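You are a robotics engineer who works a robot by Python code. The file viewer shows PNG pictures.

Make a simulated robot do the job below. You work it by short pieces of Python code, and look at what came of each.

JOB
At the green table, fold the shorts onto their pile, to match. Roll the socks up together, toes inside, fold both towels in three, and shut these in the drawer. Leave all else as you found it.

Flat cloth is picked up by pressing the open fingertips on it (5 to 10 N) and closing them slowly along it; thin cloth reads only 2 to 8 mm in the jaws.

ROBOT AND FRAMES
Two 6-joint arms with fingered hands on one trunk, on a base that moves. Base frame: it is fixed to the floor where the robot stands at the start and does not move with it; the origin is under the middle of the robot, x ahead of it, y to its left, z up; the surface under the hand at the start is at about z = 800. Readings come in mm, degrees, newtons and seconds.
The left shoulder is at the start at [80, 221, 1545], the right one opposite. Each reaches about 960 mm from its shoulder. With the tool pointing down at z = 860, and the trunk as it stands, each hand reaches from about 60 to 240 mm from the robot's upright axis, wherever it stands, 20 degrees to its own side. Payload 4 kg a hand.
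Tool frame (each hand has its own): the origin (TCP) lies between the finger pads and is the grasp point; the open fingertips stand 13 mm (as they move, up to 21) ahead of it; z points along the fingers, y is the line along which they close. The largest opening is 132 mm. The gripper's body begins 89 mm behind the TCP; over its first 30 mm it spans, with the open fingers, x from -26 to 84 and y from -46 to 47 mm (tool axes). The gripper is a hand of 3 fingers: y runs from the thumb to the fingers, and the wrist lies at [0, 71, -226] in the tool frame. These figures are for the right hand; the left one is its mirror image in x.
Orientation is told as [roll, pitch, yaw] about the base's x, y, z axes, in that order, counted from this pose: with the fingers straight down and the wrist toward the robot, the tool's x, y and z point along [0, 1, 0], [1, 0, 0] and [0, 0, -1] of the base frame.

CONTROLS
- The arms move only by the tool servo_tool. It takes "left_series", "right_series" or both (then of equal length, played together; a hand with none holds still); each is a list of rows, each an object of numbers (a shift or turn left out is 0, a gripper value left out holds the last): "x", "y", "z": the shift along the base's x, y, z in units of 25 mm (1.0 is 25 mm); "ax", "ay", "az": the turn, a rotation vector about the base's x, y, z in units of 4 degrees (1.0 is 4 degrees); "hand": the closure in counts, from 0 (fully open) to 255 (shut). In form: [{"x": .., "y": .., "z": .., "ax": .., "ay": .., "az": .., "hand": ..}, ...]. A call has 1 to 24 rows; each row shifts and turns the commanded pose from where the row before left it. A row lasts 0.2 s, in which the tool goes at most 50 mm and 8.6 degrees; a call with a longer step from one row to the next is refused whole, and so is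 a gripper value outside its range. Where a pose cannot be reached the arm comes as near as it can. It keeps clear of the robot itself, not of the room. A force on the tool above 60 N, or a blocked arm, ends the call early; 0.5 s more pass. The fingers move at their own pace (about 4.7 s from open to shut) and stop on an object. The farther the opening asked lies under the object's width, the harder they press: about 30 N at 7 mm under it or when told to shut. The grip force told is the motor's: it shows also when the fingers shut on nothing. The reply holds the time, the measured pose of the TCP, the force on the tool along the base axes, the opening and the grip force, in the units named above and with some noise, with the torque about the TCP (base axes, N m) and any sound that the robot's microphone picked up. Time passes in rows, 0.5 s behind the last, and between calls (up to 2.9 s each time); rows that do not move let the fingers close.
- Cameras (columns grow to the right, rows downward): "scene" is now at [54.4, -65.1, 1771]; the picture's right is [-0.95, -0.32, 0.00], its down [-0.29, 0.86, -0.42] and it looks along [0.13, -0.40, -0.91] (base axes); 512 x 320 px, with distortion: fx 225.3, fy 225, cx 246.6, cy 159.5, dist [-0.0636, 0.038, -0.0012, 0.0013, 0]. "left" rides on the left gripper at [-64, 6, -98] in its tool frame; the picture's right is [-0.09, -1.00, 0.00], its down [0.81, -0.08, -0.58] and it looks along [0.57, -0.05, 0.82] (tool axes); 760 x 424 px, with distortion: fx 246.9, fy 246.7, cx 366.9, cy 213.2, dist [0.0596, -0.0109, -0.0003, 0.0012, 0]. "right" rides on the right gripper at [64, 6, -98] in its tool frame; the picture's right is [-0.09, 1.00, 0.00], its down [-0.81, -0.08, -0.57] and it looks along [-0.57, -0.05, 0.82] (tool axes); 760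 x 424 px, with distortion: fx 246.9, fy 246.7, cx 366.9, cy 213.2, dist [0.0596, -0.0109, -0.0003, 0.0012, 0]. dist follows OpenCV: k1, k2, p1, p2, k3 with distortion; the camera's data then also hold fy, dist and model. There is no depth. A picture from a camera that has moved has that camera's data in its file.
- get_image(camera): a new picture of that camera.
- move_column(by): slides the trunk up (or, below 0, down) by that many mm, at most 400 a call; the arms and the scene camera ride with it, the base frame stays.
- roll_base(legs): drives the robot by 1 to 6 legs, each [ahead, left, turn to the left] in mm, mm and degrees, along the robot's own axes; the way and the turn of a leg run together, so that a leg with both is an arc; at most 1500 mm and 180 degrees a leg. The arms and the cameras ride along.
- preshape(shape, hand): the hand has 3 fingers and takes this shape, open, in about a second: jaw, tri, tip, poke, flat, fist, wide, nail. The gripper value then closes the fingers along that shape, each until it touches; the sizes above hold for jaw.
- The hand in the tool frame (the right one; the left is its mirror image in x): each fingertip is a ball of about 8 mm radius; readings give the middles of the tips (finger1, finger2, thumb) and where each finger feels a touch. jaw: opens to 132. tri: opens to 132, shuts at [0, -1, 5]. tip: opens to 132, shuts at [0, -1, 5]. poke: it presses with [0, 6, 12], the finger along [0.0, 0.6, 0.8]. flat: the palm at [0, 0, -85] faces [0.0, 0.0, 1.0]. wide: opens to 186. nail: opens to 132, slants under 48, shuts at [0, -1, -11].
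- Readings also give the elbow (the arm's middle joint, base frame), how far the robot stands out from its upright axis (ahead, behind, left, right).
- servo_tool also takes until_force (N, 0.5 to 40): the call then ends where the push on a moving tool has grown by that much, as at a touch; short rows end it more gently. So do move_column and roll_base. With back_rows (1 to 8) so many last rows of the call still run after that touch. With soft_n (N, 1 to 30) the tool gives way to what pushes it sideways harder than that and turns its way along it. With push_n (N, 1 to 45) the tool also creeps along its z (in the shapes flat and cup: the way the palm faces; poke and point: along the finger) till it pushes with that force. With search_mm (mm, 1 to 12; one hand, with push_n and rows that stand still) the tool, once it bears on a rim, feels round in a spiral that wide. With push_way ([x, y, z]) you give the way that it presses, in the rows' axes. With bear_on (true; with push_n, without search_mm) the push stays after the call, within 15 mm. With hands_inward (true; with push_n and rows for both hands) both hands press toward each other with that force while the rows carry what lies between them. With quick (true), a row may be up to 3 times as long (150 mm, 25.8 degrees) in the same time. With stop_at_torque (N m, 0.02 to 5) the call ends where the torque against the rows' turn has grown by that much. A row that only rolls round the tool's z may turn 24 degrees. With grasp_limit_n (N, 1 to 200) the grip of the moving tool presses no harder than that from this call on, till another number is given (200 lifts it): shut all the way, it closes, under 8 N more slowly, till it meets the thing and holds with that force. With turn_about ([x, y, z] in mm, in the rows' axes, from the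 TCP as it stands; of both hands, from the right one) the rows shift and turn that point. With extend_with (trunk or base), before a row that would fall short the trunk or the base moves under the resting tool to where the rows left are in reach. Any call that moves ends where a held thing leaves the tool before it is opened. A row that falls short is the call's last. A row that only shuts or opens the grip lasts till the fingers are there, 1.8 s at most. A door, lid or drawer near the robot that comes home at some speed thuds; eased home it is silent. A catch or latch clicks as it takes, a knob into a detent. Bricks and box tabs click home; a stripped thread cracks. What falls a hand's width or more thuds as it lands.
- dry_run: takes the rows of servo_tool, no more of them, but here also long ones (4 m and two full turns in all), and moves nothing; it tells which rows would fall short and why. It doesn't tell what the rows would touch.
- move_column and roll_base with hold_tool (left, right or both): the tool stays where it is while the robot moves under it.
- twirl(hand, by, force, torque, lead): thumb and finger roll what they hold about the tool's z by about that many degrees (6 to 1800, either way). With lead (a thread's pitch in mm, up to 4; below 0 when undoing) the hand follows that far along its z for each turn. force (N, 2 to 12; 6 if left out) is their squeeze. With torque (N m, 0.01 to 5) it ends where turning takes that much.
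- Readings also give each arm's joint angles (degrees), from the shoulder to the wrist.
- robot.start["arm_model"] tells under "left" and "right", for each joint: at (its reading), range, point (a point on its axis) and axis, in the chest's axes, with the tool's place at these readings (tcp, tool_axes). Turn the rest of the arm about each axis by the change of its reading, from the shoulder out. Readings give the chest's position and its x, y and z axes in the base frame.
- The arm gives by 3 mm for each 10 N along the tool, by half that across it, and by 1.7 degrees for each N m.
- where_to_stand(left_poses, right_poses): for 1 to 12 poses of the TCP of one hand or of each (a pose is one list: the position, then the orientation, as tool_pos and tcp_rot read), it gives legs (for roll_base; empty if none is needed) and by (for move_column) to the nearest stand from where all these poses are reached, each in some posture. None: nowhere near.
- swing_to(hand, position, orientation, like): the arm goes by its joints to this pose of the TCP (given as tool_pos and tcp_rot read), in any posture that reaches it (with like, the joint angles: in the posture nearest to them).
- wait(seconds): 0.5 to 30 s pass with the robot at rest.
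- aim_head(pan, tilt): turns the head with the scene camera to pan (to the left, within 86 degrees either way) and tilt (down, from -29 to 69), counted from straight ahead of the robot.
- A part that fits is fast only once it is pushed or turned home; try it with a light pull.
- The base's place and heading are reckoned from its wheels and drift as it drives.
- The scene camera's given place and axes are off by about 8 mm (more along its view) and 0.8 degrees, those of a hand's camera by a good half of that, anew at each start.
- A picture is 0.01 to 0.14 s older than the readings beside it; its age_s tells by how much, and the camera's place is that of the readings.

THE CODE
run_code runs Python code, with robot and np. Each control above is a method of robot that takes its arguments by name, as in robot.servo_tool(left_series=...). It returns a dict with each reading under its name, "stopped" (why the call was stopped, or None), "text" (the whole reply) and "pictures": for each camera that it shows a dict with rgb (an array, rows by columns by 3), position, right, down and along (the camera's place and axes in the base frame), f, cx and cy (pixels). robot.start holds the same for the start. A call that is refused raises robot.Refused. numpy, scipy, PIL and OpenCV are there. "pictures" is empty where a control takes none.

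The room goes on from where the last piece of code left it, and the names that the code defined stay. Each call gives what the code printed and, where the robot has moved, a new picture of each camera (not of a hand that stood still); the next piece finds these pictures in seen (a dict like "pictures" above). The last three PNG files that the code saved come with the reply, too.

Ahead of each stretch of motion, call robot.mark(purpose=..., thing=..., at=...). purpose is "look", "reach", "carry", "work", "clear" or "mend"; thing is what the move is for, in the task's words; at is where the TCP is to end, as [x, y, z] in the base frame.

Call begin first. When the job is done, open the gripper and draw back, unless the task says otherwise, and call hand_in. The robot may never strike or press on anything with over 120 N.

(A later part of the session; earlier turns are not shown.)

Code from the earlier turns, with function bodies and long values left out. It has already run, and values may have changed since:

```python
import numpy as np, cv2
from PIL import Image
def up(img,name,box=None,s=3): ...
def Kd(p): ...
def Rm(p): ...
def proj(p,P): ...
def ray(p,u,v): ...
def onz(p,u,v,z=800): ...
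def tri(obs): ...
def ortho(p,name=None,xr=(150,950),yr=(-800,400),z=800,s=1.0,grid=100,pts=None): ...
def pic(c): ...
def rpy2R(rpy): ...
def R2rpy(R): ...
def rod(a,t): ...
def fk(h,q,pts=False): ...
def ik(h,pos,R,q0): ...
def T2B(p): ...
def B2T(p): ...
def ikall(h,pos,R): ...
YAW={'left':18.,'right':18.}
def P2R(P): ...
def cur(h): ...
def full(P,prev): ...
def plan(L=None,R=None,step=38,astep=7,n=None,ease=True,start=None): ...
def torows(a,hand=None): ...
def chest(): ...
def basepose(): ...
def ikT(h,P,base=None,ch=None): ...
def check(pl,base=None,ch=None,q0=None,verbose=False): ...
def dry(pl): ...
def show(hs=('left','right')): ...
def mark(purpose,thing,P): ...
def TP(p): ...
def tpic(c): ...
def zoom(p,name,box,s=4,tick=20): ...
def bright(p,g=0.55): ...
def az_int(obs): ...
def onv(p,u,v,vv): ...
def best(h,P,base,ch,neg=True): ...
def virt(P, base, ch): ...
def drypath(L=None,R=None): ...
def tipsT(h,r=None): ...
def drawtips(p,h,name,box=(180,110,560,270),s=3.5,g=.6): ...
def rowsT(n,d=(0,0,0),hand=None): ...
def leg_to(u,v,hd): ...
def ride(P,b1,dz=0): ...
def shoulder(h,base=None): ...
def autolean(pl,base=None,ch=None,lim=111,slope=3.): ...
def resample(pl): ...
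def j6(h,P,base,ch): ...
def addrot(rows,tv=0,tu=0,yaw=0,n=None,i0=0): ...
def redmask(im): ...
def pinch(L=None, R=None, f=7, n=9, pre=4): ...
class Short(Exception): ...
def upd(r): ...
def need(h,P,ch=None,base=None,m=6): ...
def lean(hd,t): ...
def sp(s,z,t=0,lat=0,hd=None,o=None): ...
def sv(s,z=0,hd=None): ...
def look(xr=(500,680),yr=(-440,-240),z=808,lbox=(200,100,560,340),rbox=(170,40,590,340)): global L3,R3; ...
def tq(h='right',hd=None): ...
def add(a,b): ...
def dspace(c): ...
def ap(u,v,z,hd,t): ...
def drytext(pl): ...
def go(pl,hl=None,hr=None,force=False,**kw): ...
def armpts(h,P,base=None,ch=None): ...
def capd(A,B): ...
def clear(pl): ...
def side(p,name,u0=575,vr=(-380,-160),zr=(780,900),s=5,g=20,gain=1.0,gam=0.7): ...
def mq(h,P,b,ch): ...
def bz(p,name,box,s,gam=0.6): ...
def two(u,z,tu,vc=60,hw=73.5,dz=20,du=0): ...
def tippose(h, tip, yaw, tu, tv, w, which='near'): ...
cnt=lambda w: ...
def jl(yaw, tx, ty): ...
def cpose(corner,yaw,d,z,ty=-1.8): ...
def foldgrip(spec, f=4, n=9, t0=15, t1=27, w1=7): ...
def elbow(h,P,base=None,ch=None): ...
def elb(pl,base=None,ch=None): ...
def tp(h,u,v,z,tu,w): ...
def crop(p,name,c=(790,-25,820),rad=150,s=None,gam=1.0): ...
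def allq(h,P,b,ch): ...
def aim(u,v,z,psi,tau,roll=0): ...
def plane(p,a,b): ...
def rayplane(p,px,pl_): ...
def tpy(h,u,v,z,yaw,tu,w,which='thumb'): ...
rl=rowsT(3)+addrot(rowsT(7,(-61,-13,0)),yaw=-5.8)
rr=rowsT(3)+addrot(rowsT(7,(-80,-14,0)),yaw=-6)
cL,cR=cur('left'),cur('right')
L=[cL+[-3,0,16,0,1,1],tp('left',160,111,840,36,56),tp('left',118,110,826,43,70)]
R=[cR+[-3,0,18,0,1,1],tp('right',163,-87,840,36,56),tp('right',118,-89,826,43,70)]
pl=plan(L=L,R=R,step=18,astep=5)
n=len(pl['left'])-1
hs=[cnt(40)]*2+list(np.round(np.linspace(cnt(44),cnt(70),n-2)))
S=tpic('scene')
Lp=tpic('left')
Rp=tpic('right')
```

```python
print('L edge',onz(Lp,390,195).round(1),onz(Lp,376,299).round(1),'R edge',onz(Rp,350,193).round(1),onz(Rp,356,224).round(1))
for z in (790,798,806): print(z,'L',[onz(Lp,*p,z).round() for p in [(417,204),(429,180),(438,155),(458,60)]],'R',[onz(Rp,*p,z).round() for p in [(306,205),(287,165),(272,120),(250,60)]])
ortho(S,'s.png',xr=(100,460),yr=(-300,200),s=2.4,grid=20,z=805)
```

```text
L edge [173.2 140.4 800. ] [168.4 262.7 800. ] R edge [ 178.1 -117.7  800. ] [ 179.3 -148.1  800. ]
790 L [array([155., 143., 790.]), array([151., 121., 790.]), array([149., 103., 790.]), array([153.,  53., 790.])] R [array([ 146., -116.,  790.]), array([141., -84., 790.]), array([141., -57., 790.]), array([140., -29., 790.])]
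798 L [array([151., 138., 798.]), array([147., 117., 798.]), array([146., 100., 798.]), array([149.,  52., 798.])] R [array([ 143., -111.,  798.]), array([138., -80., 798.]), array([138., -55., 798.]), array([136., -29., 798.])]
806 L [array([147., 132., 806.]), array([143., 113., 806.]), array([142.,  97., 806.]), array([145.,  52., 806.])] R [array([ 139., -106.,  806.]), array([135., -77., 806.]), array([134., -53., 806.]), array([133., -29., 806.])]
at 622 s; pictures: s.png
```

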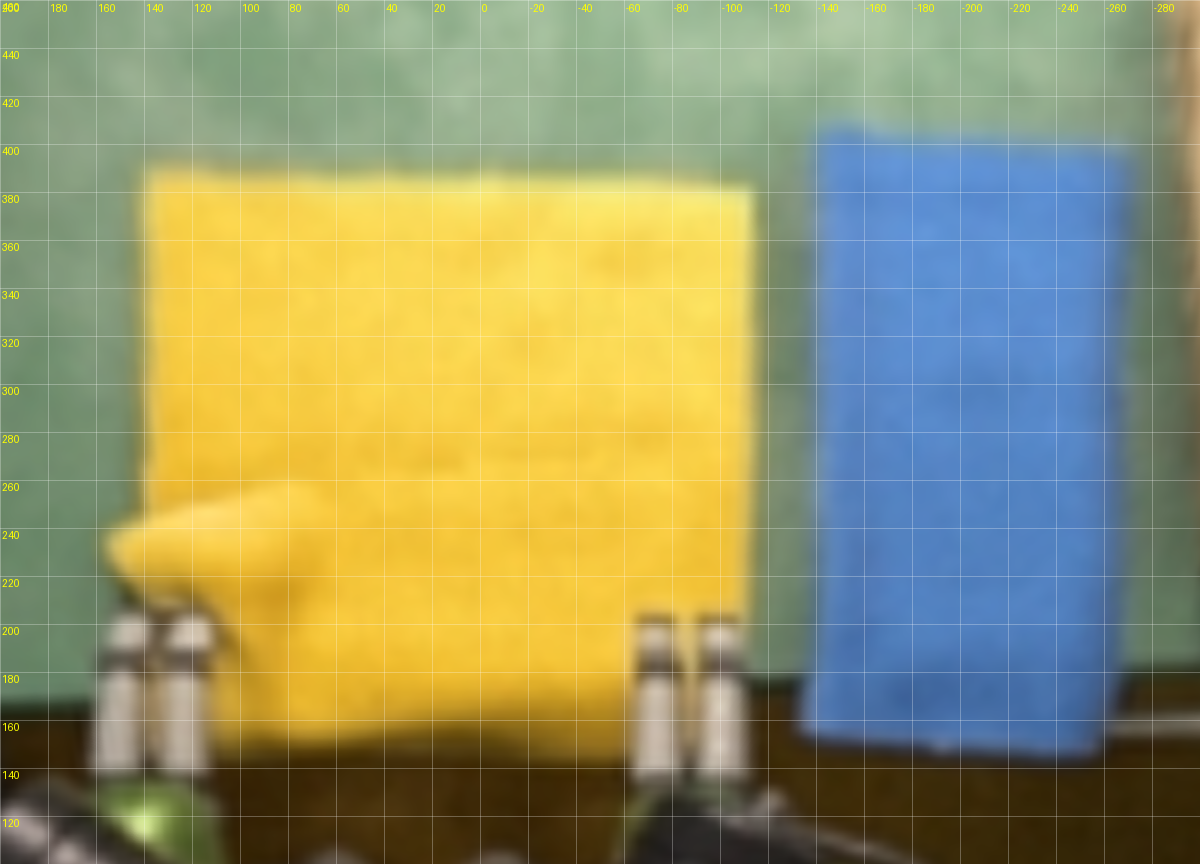

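```python
L=[tp('left',118,111,790,50,66),tp('left',140,111,767,55,62),tp('left',158,111,772,55,58),tp('left',161,111,801,55,56)]
R=[tp('right',116,-89,788,50,66),tp('right',136,-89,764,55,62),tp('right',155,-89,770,55,58),tp('right',156,-89,801,55,56)]
pl=plan(L=L,R=R,step=14,astep=5)
check(pl);clear(pl);elb(pl)
n=len(pl['left'])-1
hs=list(np.round(np.interp(np.arange(1,n+1),[0,n*.35,n*.6,n*.8,n],[cnt(70),cnt(66),cnt(62),cnt(58),cnt(56)])))
go(pl,hl=hs,hr=hs)
show();print(tipsT('left').round(),tipsT('right').round())
```

```text
left margins [32, 32, 32, 33, 34, 36, 37, 38, 37, 36, 35] end q [-35. -30.   0.  87. -12. -45.  43.]
right margins [44, 44, 41, 38, 36, 36, 38, 42, 42, 42, 42] end q [-65. -19.   0.  80. -16. -56.  73.]
clearance [18, 7, 23, 16, 22, 18]
left elbow v [270, 279, 289, 265, 255, 262, 262]
right elbow v [-360, -358, -349, -330, -334, -346, -346]
  >> stops so far: 1
left [ 1.786e+02  1.109e+02  8.329e+02 -0.000e+00  5.480e+01 -1.000e-01] F [-1.2  0.7  1.3] w 56.3 g 0.1 q [-35 -30   0  87 -12 -45  43]
right [ 1.731e+02 -8.980e+01  8.329e+02  2.000e-01  5.480e+01  4.000e-01] F [-1.2 -2.5 -1.6] w 55.7 g 0.1 q [-65 -19   0  81 -16 -56  74]
t 624.3 base [-1.359e+02 -5.010e+01  1.000e-01] ch 1583.8 stopped None []
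[[203.  99. 859.]
 [204. 123. 859.]
 [161. 111. 800.]] [[ 197.  -78.  858.]
 [ 198. -101.  859.]
 [ 156.  -90.  800.]]
at 624 s; pictures: scene, right, left
```

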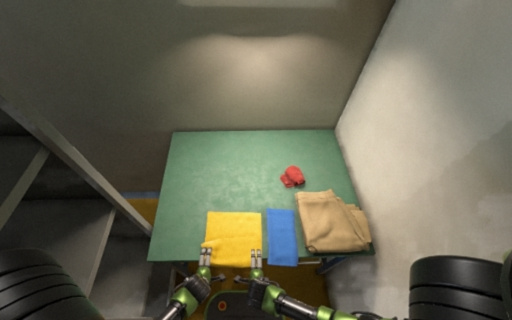

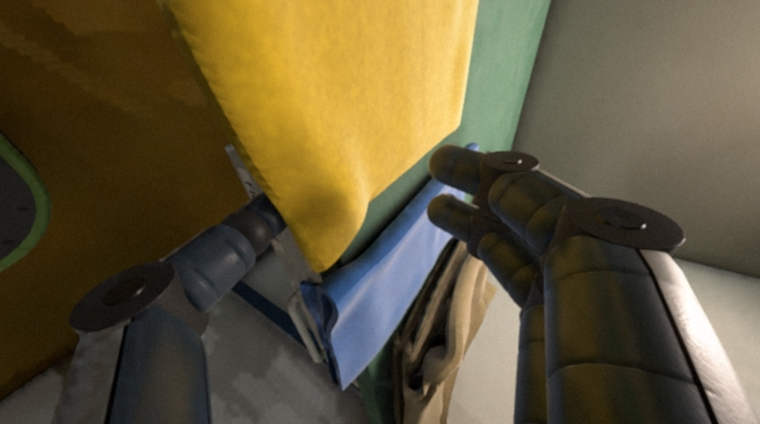

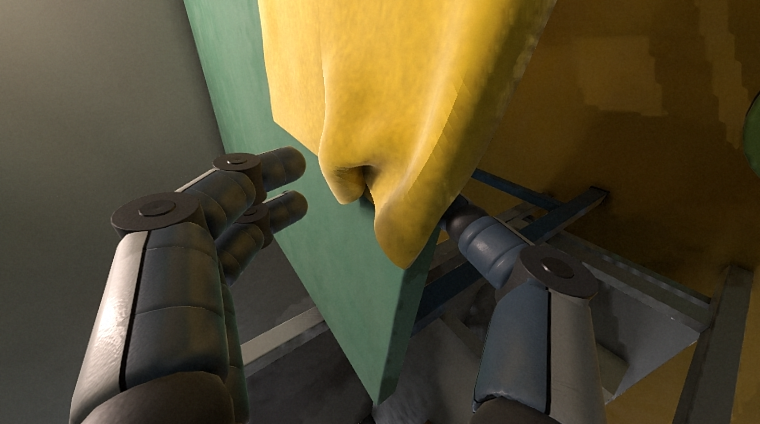

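```python
c0=cnt(56)
upd(robot.servo_tool(left_series=rowsT(10,(-14,0,-17),(c0,255))+rowsT(3,hand=255),right_series=rowsT(10,(-7,0,-17),(c0,255))+rowsT(3,hand=255)))
show();print(tipsT('left').round(),tipsT('right').round())
Lp=tpic('left');Rp=tpic('right');Image.fromarray(np.concatenate([Lp['rgb'][60:330,230:530],Rp['rgb'][60:330,230:530]],1)).resize((1200,540)).save('a.png')
```

```text
>> left_mean force: [-0.61, 1.06, 3.81]
  >> right_mean force: [-1.94, -1.35, 0.13]
  >> stops so far: 1
left [ 1.653e+02  1.098e+02  8.172e+02  1.000e-01  5.510e+01 -2.000e-01] F [-0.3  0.9  5.8] w 1.6 g 30.5 q [-40 -30   0  83 -14 -42  50]
right [ 1.657e+02 -8.920e+01  8.168e+02  1.000e-01  5.500e+01  4.000e-01] F [-1.  -1.6  1. ] w 0.0 g 31.0 q [-68 -18   0  76 -17 -54  77]
t 627.4 base [-1.359e+02 -5.010e+01  1.000e-01] ch 1583.9 stopped None []
[[173.  99. 817.]
 [172. 121. 817.]
 [160. 109. 803.]] [[ 174.  -77.  819.]
 [ 175. -101.  819.]
 [ 164.  -89.  805.]]
at 627 s; pictures: scene, right, left, a.png
```

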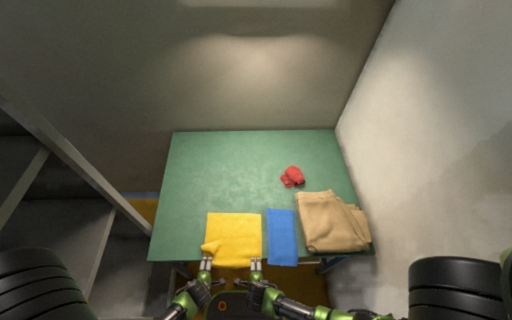

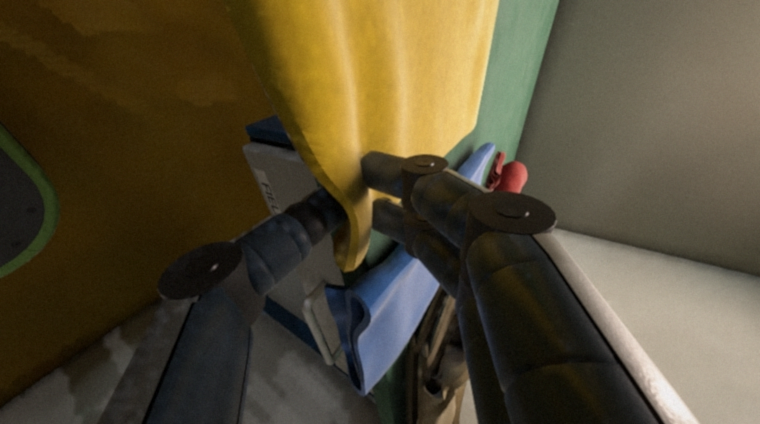

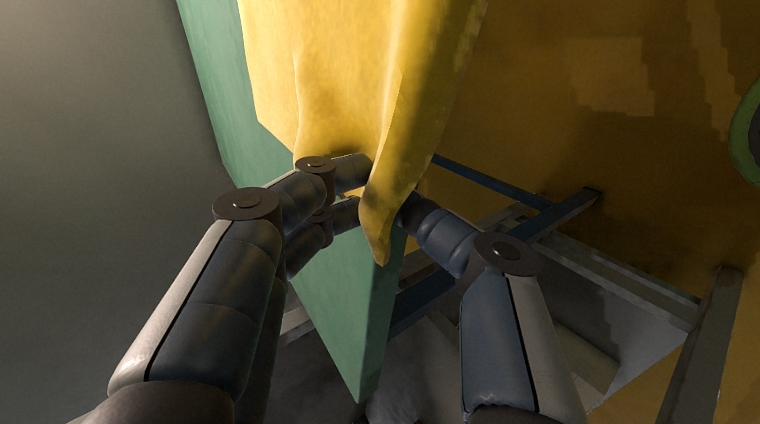

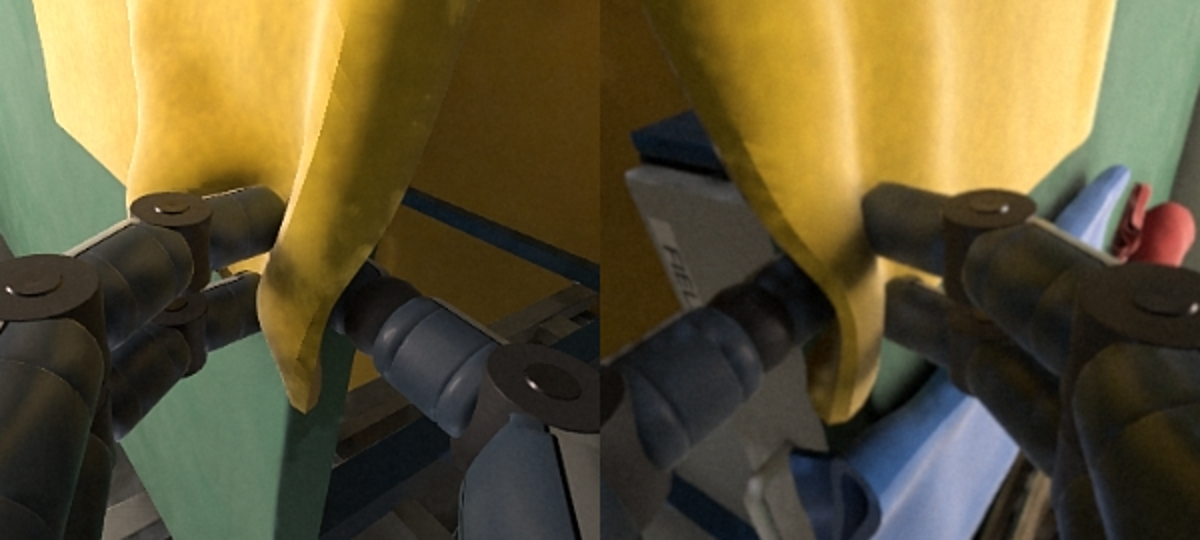

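```python
L=[(167,110,838,0,55,0),(228,110.5,935,0,48,0),(290,110.5,1000,0,48,0),(350,110.5,1046,0,48,0)]
R=[(168,-89,838,0,55,0),(228,-89.5,935,0,48,0),(290,-89.5,1000,0,48,0),(350,-89.5,1046,0,48,0)]
pl=plan(L=L,R=R,step=20)
check(pl);clear(pl);elb(pl)
mark('work','yellow towel',np.array(L[-1]))
go(pl)
show()
S=tpic('scene');Lp=tpic('left');Rp=tpic('right');bz(S,'c.png',(170,160,290,260),8,0.8)
```

```text
left margins [36, 35, 33, 32, 32, 33, 34, 35, 36, 35, 33, 32, 30, 28, 25, 22, 20, 19] end q [-13. -13.   0. 116.  -2. -95.  12.]
right margins [40, 40, 40, 43, 44, 44, 43, 39, 36, 34, 31, 29, 27, 25, 22, 20, 19, 18] end q [-32.  -7.   0. 110.  -4. -97.  31.]
clearance [18, 17, 14, 10, 19, 17, 17, 19, 16]
left elbow v [272, 278, 264, 243, 228, 215, 205, 194, 187, 184]
right elbow v [-341, -352, -360, -347, -335, -322, -306, -292, -276, -272]
  >> stops so far: 1
left [ 3.5000e+02  1.1190e+02  1.0451e+03 -5.0000e-01  4.8000e+01 -0.0000e+00] F [-1.8  0.   1.7] w 1.6 g 30.6 q [-12 -14   0 117  -2 -95  12]
right [ 3.503e+02 -9.000e+01  1.045e+03  2.000e-01  4.830e+01 -4.000e-01] F [-1.6 -1.3 -1.2] w 0.0 g 29.4 q [-33  -7   0 110  -5 -96  32]
t 631.6 base [-1.359e+02 -5.010e+01  1.000e-01] ch 1583.8 stopped None []
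at 632 s; pictures: scene, right, left, c.png
```

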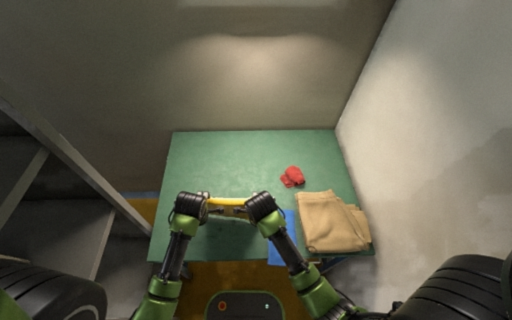

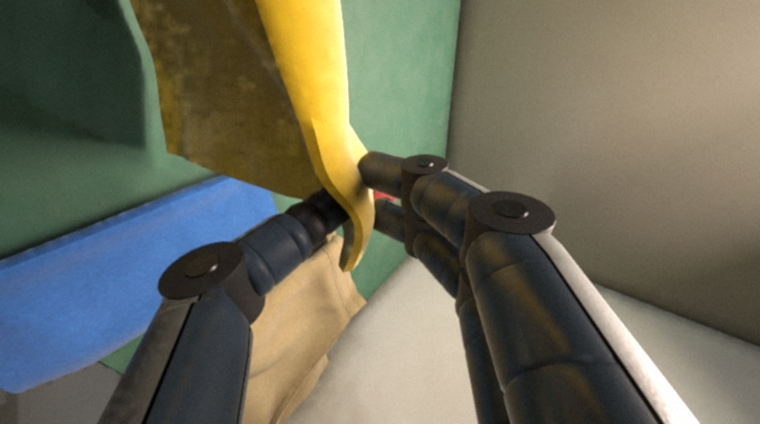

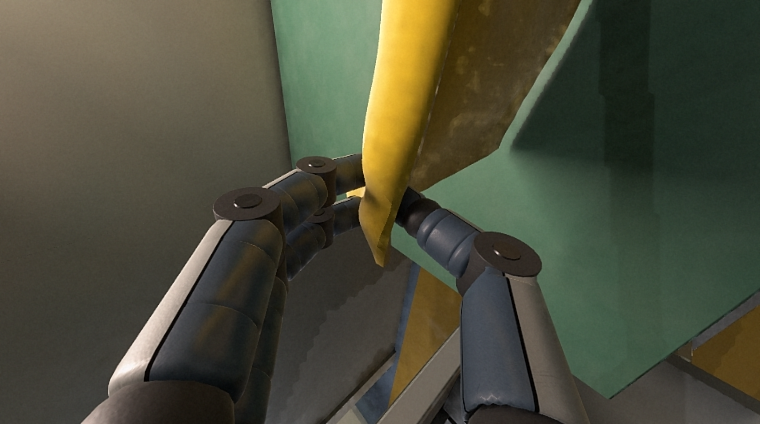

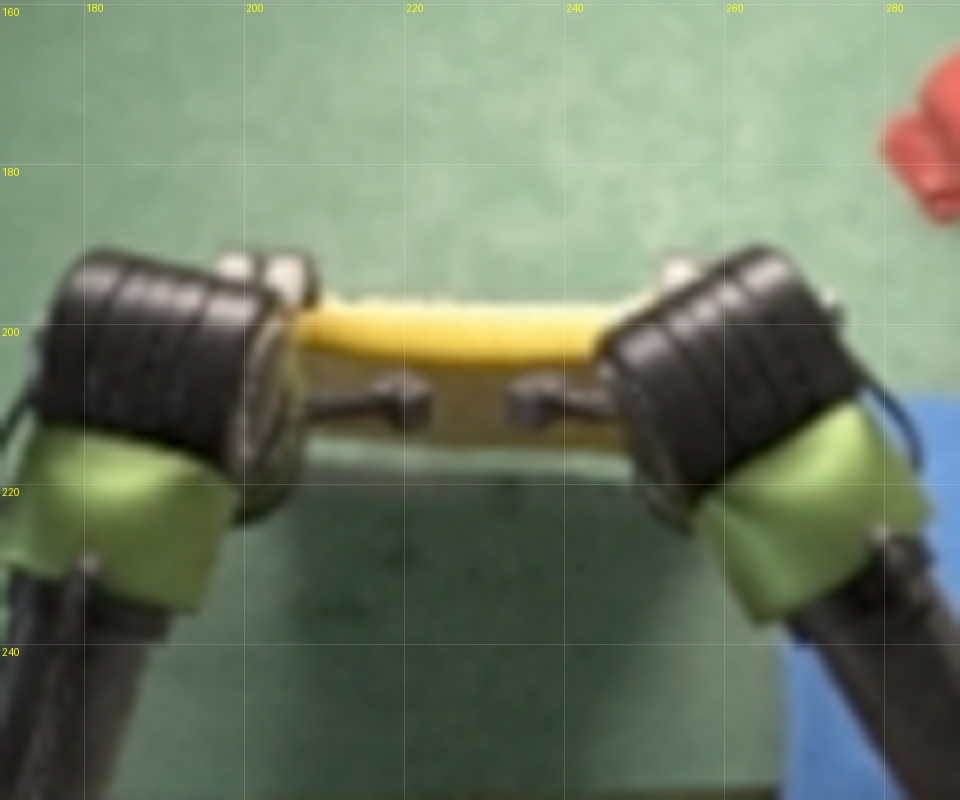

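```python
S=tpic('scene');Lp=tpic('left');Rp=tpic('right')
bz(Lp,'a.png',(310,140,430,280),8,0.8);bz(S,'c.png',(180,180,230,225),18,0.9)
w=ray(Lp,349,193);o=np.array(Lp['position']);print([(o+w*d).round() for d in (130,150,170,190,210)],[proj(S,o+w*d).round()[0] for d in (130,150,170,190,210)])
for z in (820,830): print(z,onz(Lp,498,149,z).round(),onz(Rp,166,152,z).round(),onz(S,230,214.5,z).round())
```

```text
[array([ 366.,  114., 1043.]), array([ 379.,  124., 1031.]), array([ 392.,  135., 1020.]), array([ 405.,  145., 1009.]), array([418., 155., 998.])] [array([204., 193.]), array([203., 192.]), array([201., 190.]), array([199., 188.]), array([198., 187.])]
820 [378. 138. 820.] [321. -98. 820.] [367.  30. 820.]
830 [375. 135. 830.] [320. -96. 830.] [363.  29. 830.]
at 634 s; pictures: a.png, c.png
```

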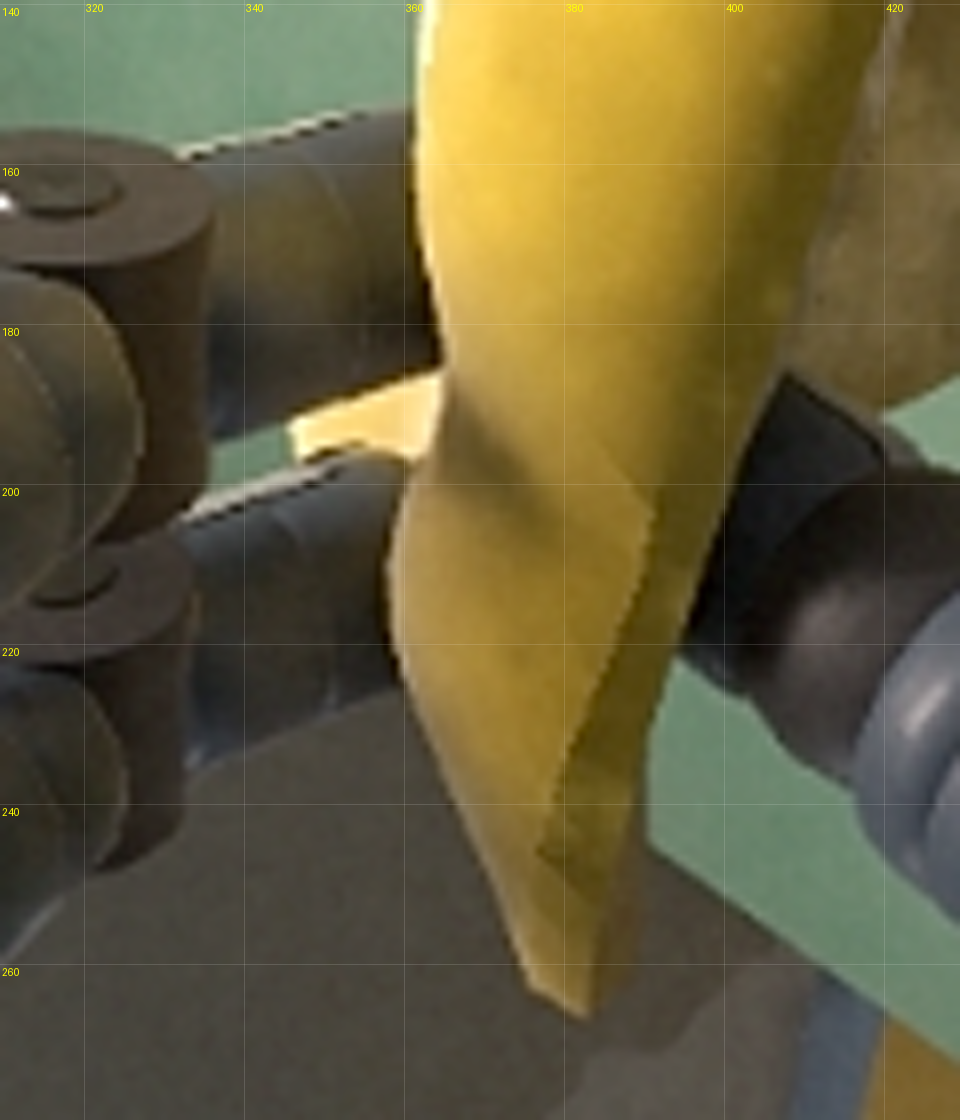

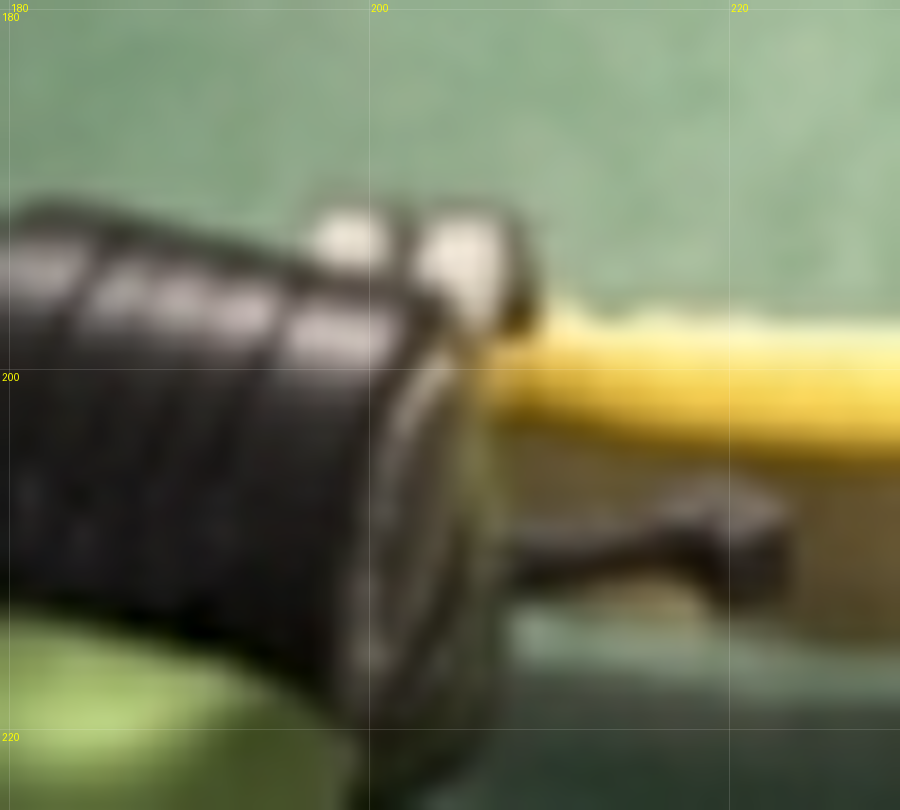

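```python
L=[(358,111,1024,0,46,0),(325,111,985,0,42,0),(232,111,910,0,30,0)]
R=[(372,-90,1024,0,46,0),(335,-90,985,0,42,0),(232,-90,910,0,30,0)]
pl=plan(L=L,R=R,step=18)
check(pl);clear(pl);elb(pl)
mark('work','yellow towel',np.array(L[-1]))
go(pl)
show()
S=tpic('scene');Lp=tpic('left');Rp=tpic('right')
ortho(S,'s.png',xr=(150,450),yr=(-180,200),s=3.0,grid=20,z=802)
```

```text
left margins [20, 20, 20, 20, 21, 22, 22, 22, 22, 22, 22, 22, 22, 22, 22] end q [-15. -20.   0. 103.   3. -93.  15.]
right margins [18, 19, 19, 20, 20, 21, 21, 21, 22, 22, 22, 22, 22, 22, 22] end q [-37. -12.   0.  97.   6. -93.  37.]
clearance [18, 16, 16, 16, 16, 19, 17, 15]
left elbow v [185, 181, 181, 187, 188, 192, 195, 197, 197]
right elbow v [-272, -262, -262, -272, -276, -283, -292, -292, -292]
  >> stops so far: 1
left [ 2.318e+02  1.113e+02  9.096e+02  2.000e-01  2.970e+01 -3.000e-01] F [-0.3  0.   1.2] w 1.9 g 30.4 q [-14 -20   0 104   3 -93  14]
right [ 2.319e+02 -8.980e+01  9.096e+02  1.000e-01  2.960e+01  2.000e-01] F [-0.1 -0.9 -0.6] w 0.0 g 30.2 q [-37 -12   0  97   6 -93  37]
t 638.2 base [-1.359e+02 -5.010e+01  1.000e-01] ch 1583.8 stopped None []
at 638 s; pictures: scene, right, left, s.png
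```

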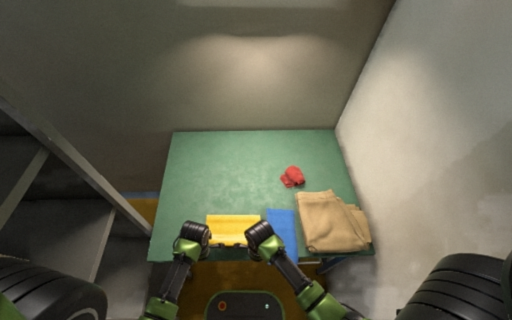

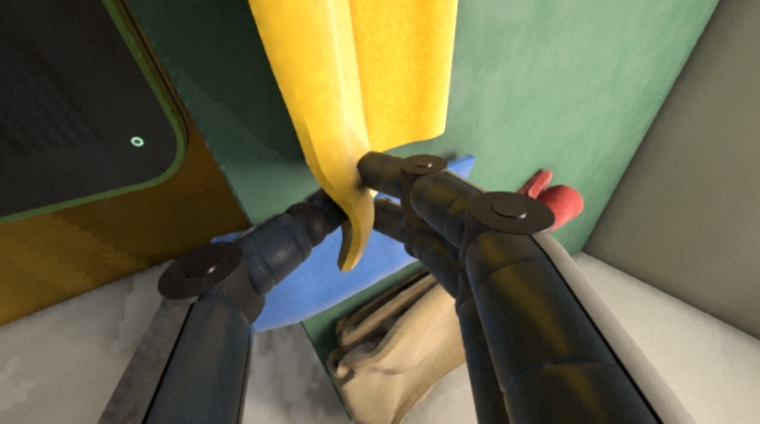

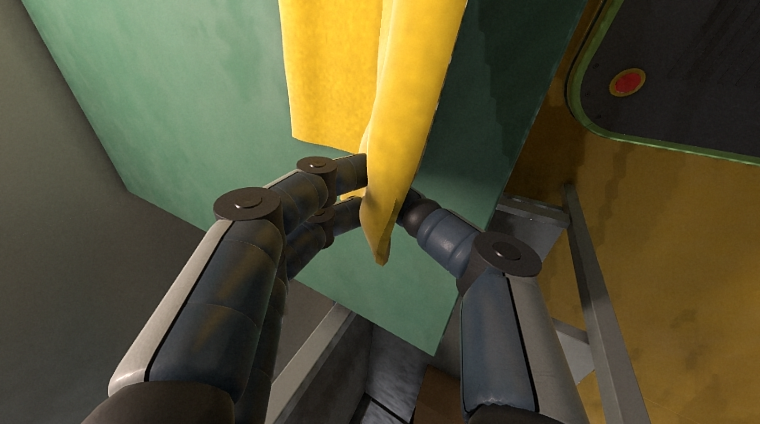

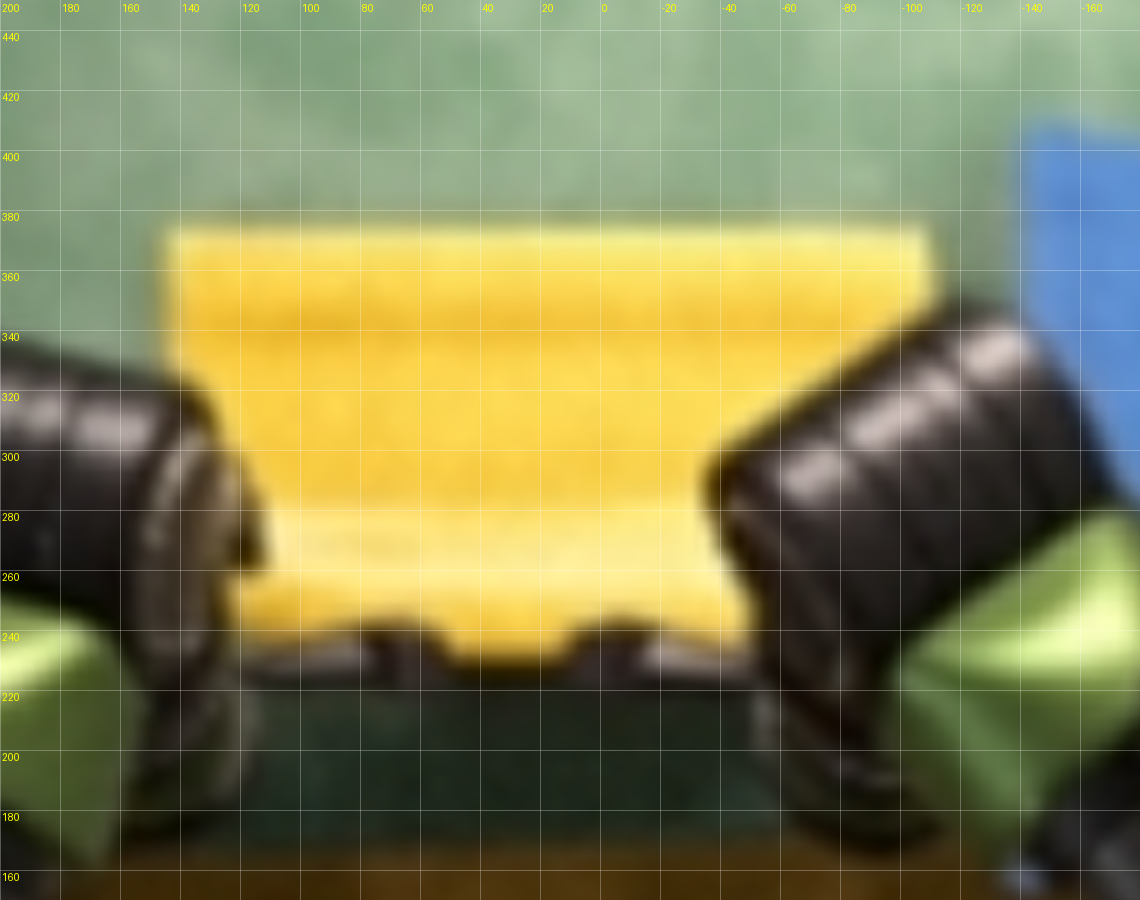

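```python
bz(Lp,'a.png',(270,0,480,210),5,1.6);bz(Rp,'b.png',(240,0,470,210),5,1.6)
print('far',onz(Lp,292,137,802).round(),onz(Lp,278,0,802).round(),onz(Rp,444,133,802).round(),onz(Rp,457,0,802).round())
for z in (806,830,860,890): print(z,onz(Lp,381,0,z).round(),onz(Lp,376,95,z).round(),onz(Rp,350,0,z).round(),onz(Rp,364,110,z).round(),onz(S,*proj(S,np.array([281,30,802.]))[0],z).round())
```

```text
far [382. 142. 802.] [384.  33. 802.] [ 384. -114.  802.] [384. -10. 802.]
806 [289.  29. 806.] [285.  84. 806.] [286.  -6. 806.] [289. -72. 806.] [280.  30. 806.]
830 [276.  31. 830.] [273.  79. 830.] [274.  -8. 830.] [276. -66. 830.] [273.  28. 830.]
860 [260.  34. 860.] [258.  74. 860.] [259. -11. 860.] [261. -59. 860.] [264.  26. 860.]
890 [244.  37. 890.] [242.  68. 890.] [243. -14. 890.] [245. -52. 890.] [255.  23. 890.]
at 638 s; pictures: a.png, b.png
```

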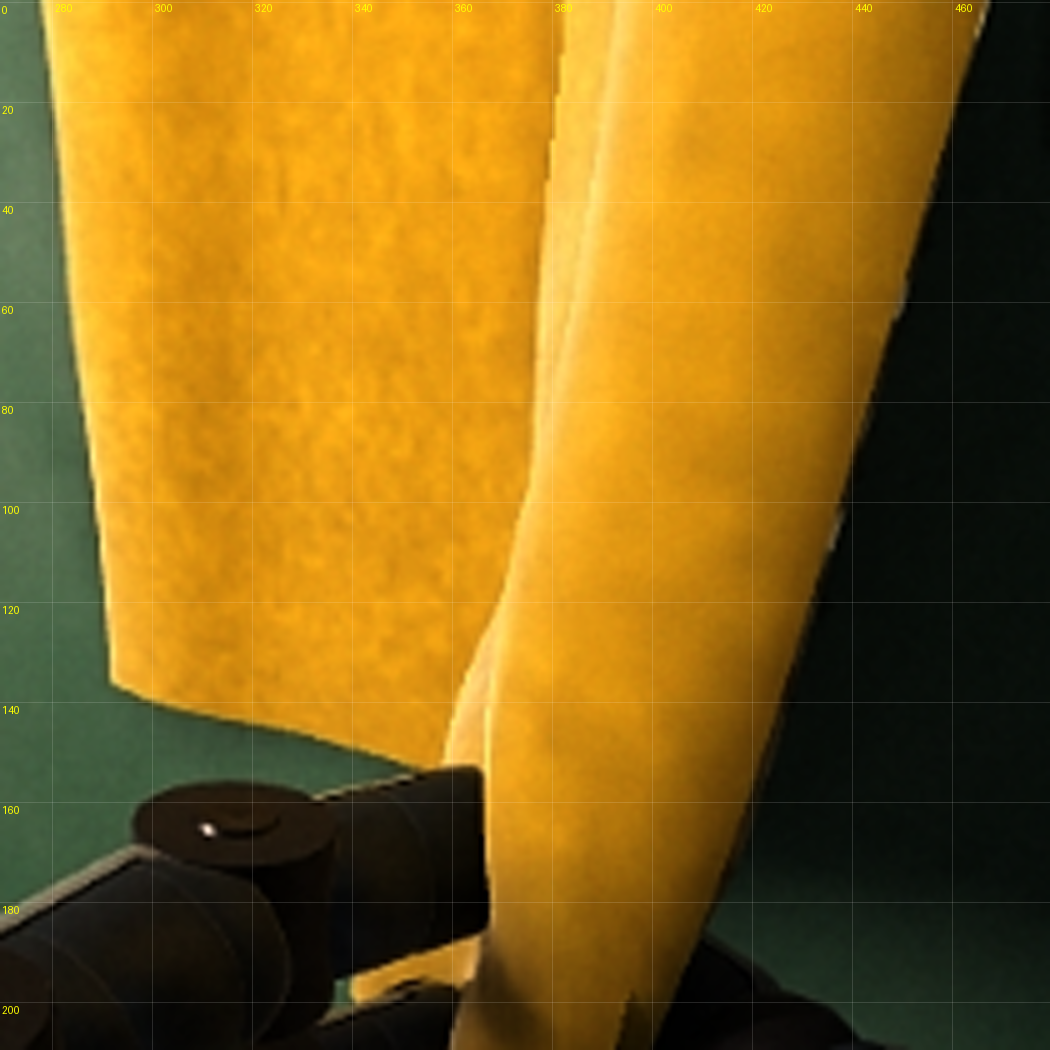

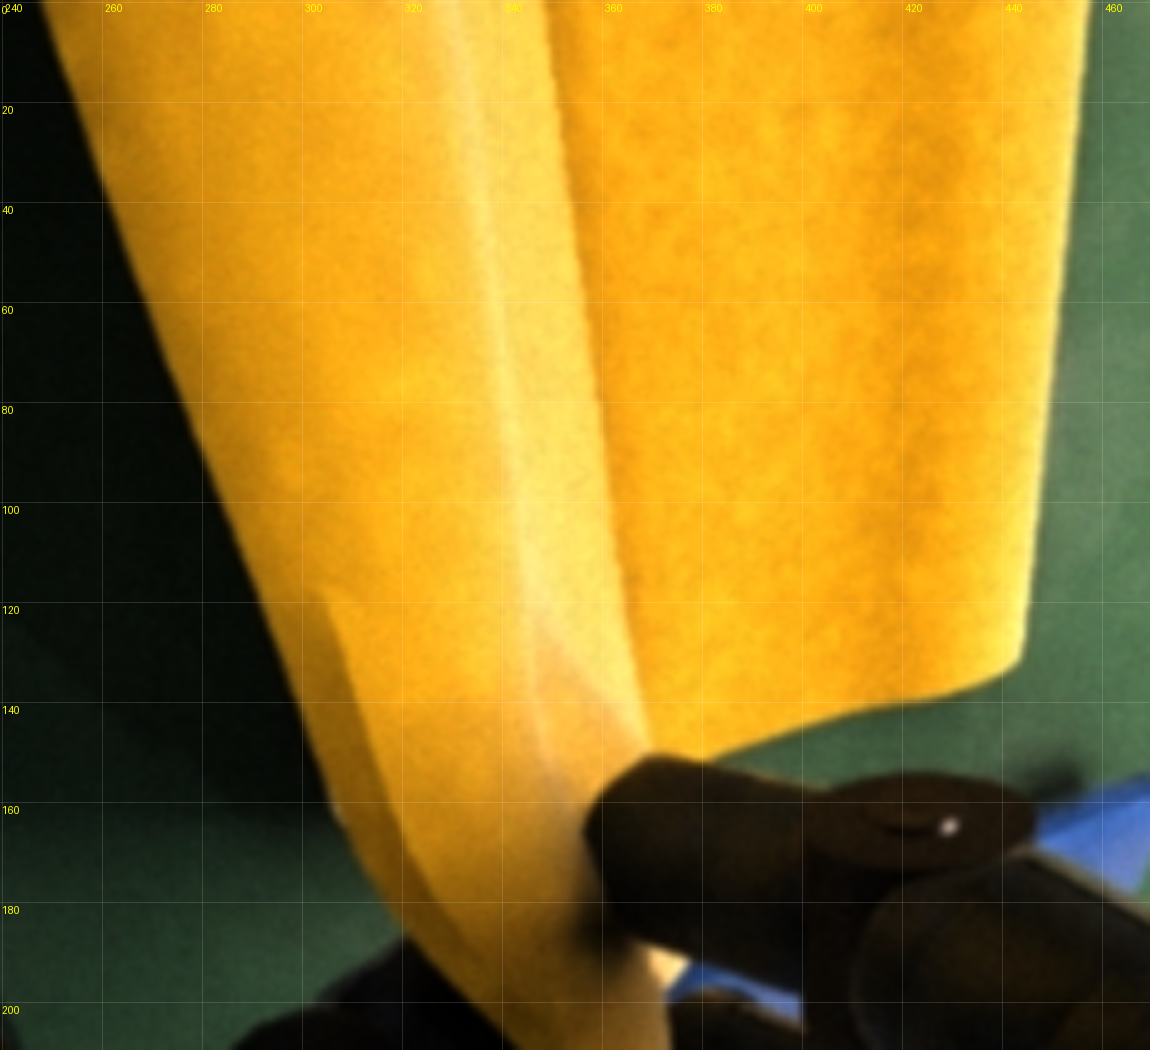

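```python
pl=plan(L=[(300,111,985,0,42,0),(362,111,1040,0,47,0)],R=[(305,-90,985,0,42,0),(372,-90,1040,0,47,0)],step=24)
mark('mend','yellow towel',pl['left'][-1])
go(pl)
S=tpic('scene');Lp=tpic('left');Rp=tpic('right')
bz(Lp,'a.png',(380,0,620,220),4,0.7);bz(Rp,'b.png',(90,0,330,220),4,0.7)
```

```text
>> stops so far: 1
at 641 s; pictures: scene, right, left, a.png, b.png
```

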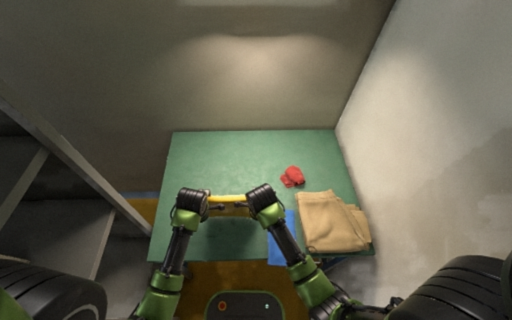

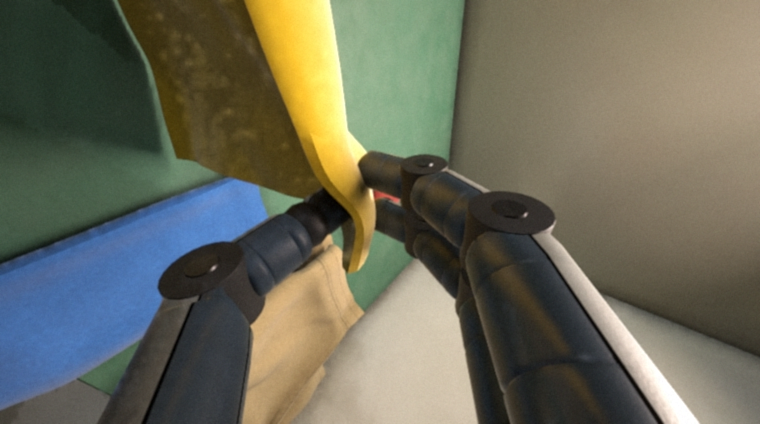

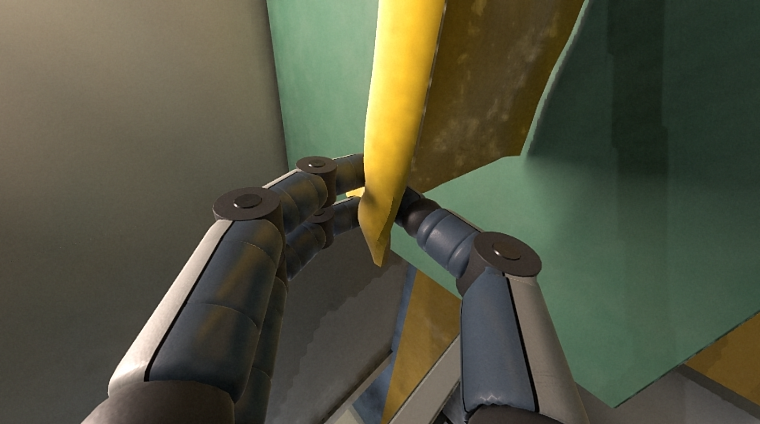

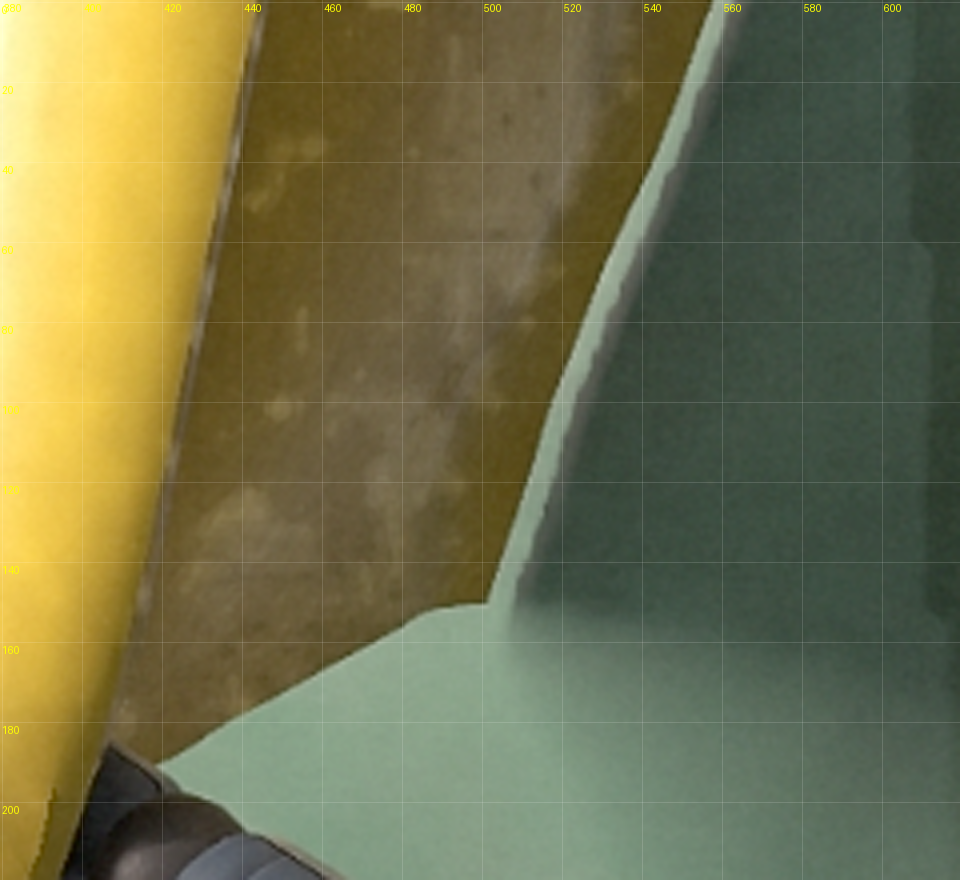

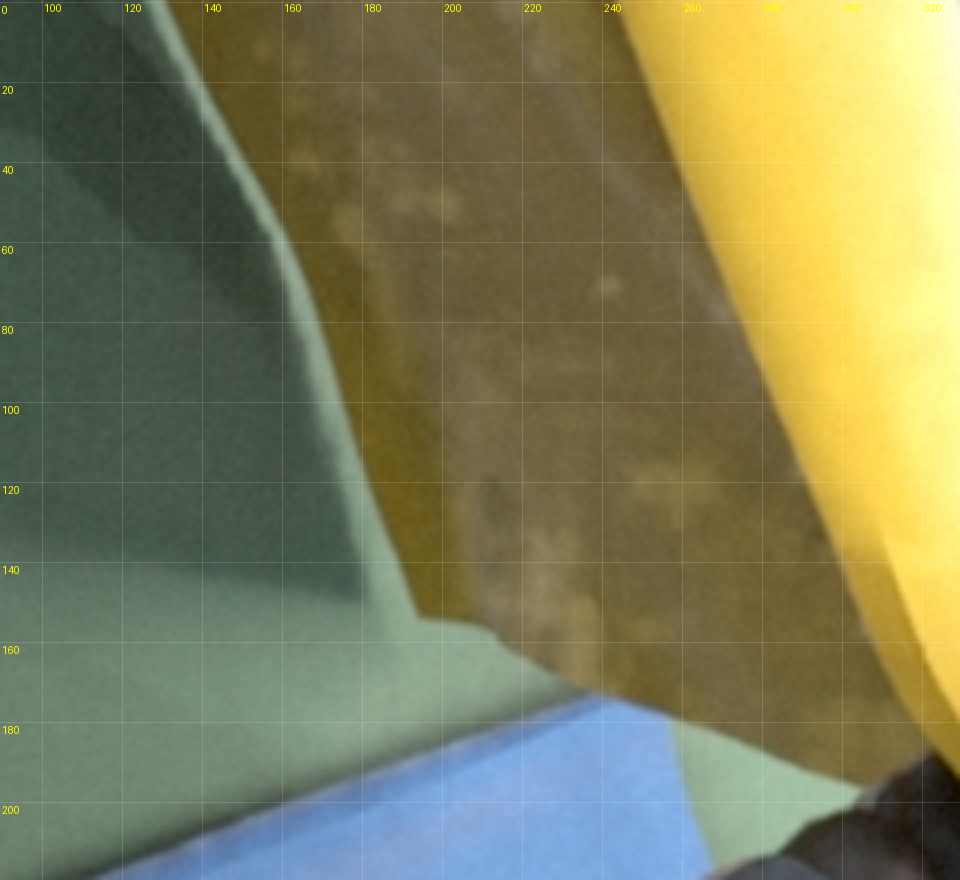

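```python
L=[(335,111,1027,0,46,0),(285,111,1006,0,44,0),(243,111,955,0,37,0),(222,111,908,0,30,0)]
R=[(340,-90,1027,0,46,0),(287,-90,1006,0,44,0),(243,-90,955,0,37,0),(222,-90,908,0,30,0)]
pl=plan(L=L,R=R,step=15)
check(pl);clear(pl);elb(pl)
mark('work','yellow towel',np.array(L[-1]))
go(pl)
show()
S=tpic('scene');Lp=tpic('left');Rp=tpic('right')
ortho(S,'s.png',xr=(150,450),yr=(-180,200),s=3.0,grid=20,z=802)
bz(Lp,'a.png',(270,0,480,210),4,1.6);bz(Rp,'b.png',(240,0,470,210),4,1.6)
```

```text
left margins [19, 19, 20, 20, 21, 21, 22, 23, 23, 23, 23, 23, 23, 23, 23, 22, 22] end q [-16. -21.   0. 104.   3. -92.  16.]
right margins [18, 18, 18, 19, 19, 19, 20, 20, 21, 21, 21, 21, 22, 22, 22, 22, 22] end q [-38. -14.   0.  98.   6. -92.  38.]
clearance [18, 13, 21, 14, 14, 16, 19, 21, 18]
left elbow v [182, 184, 190, 197, 204, 205, 205, 204, 200, 200]
right elbow v [-262, -268, -279, -292, -301, -306, -306, -306, -301, -301]
  >> stops so far: 1
left [ 2.223e+02  1.109e+02  9.087e+02  1.000e-01  3.000e+01 -1.000e-01] F [-0.7  1.   0.9] w 1.9 g 29.8 q [-16 -22   0 104   3 -92  15]
right [ 2.213e+02 -9.070e+01  9.081e+02 -2.000e-01  3.030e+01 -1.000e-01] F [-1.  -0.3 -1.2] w 0.0 g 30.2 q [-39 -14   0  98   6 -92  39]
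t 645.2 base [-1.359e+02 -5.010e+01  1.000e-01] ch 1583.8 stopped None []
at 646 s; pictures: scene, right, left, s.png, a.png, b.png
```

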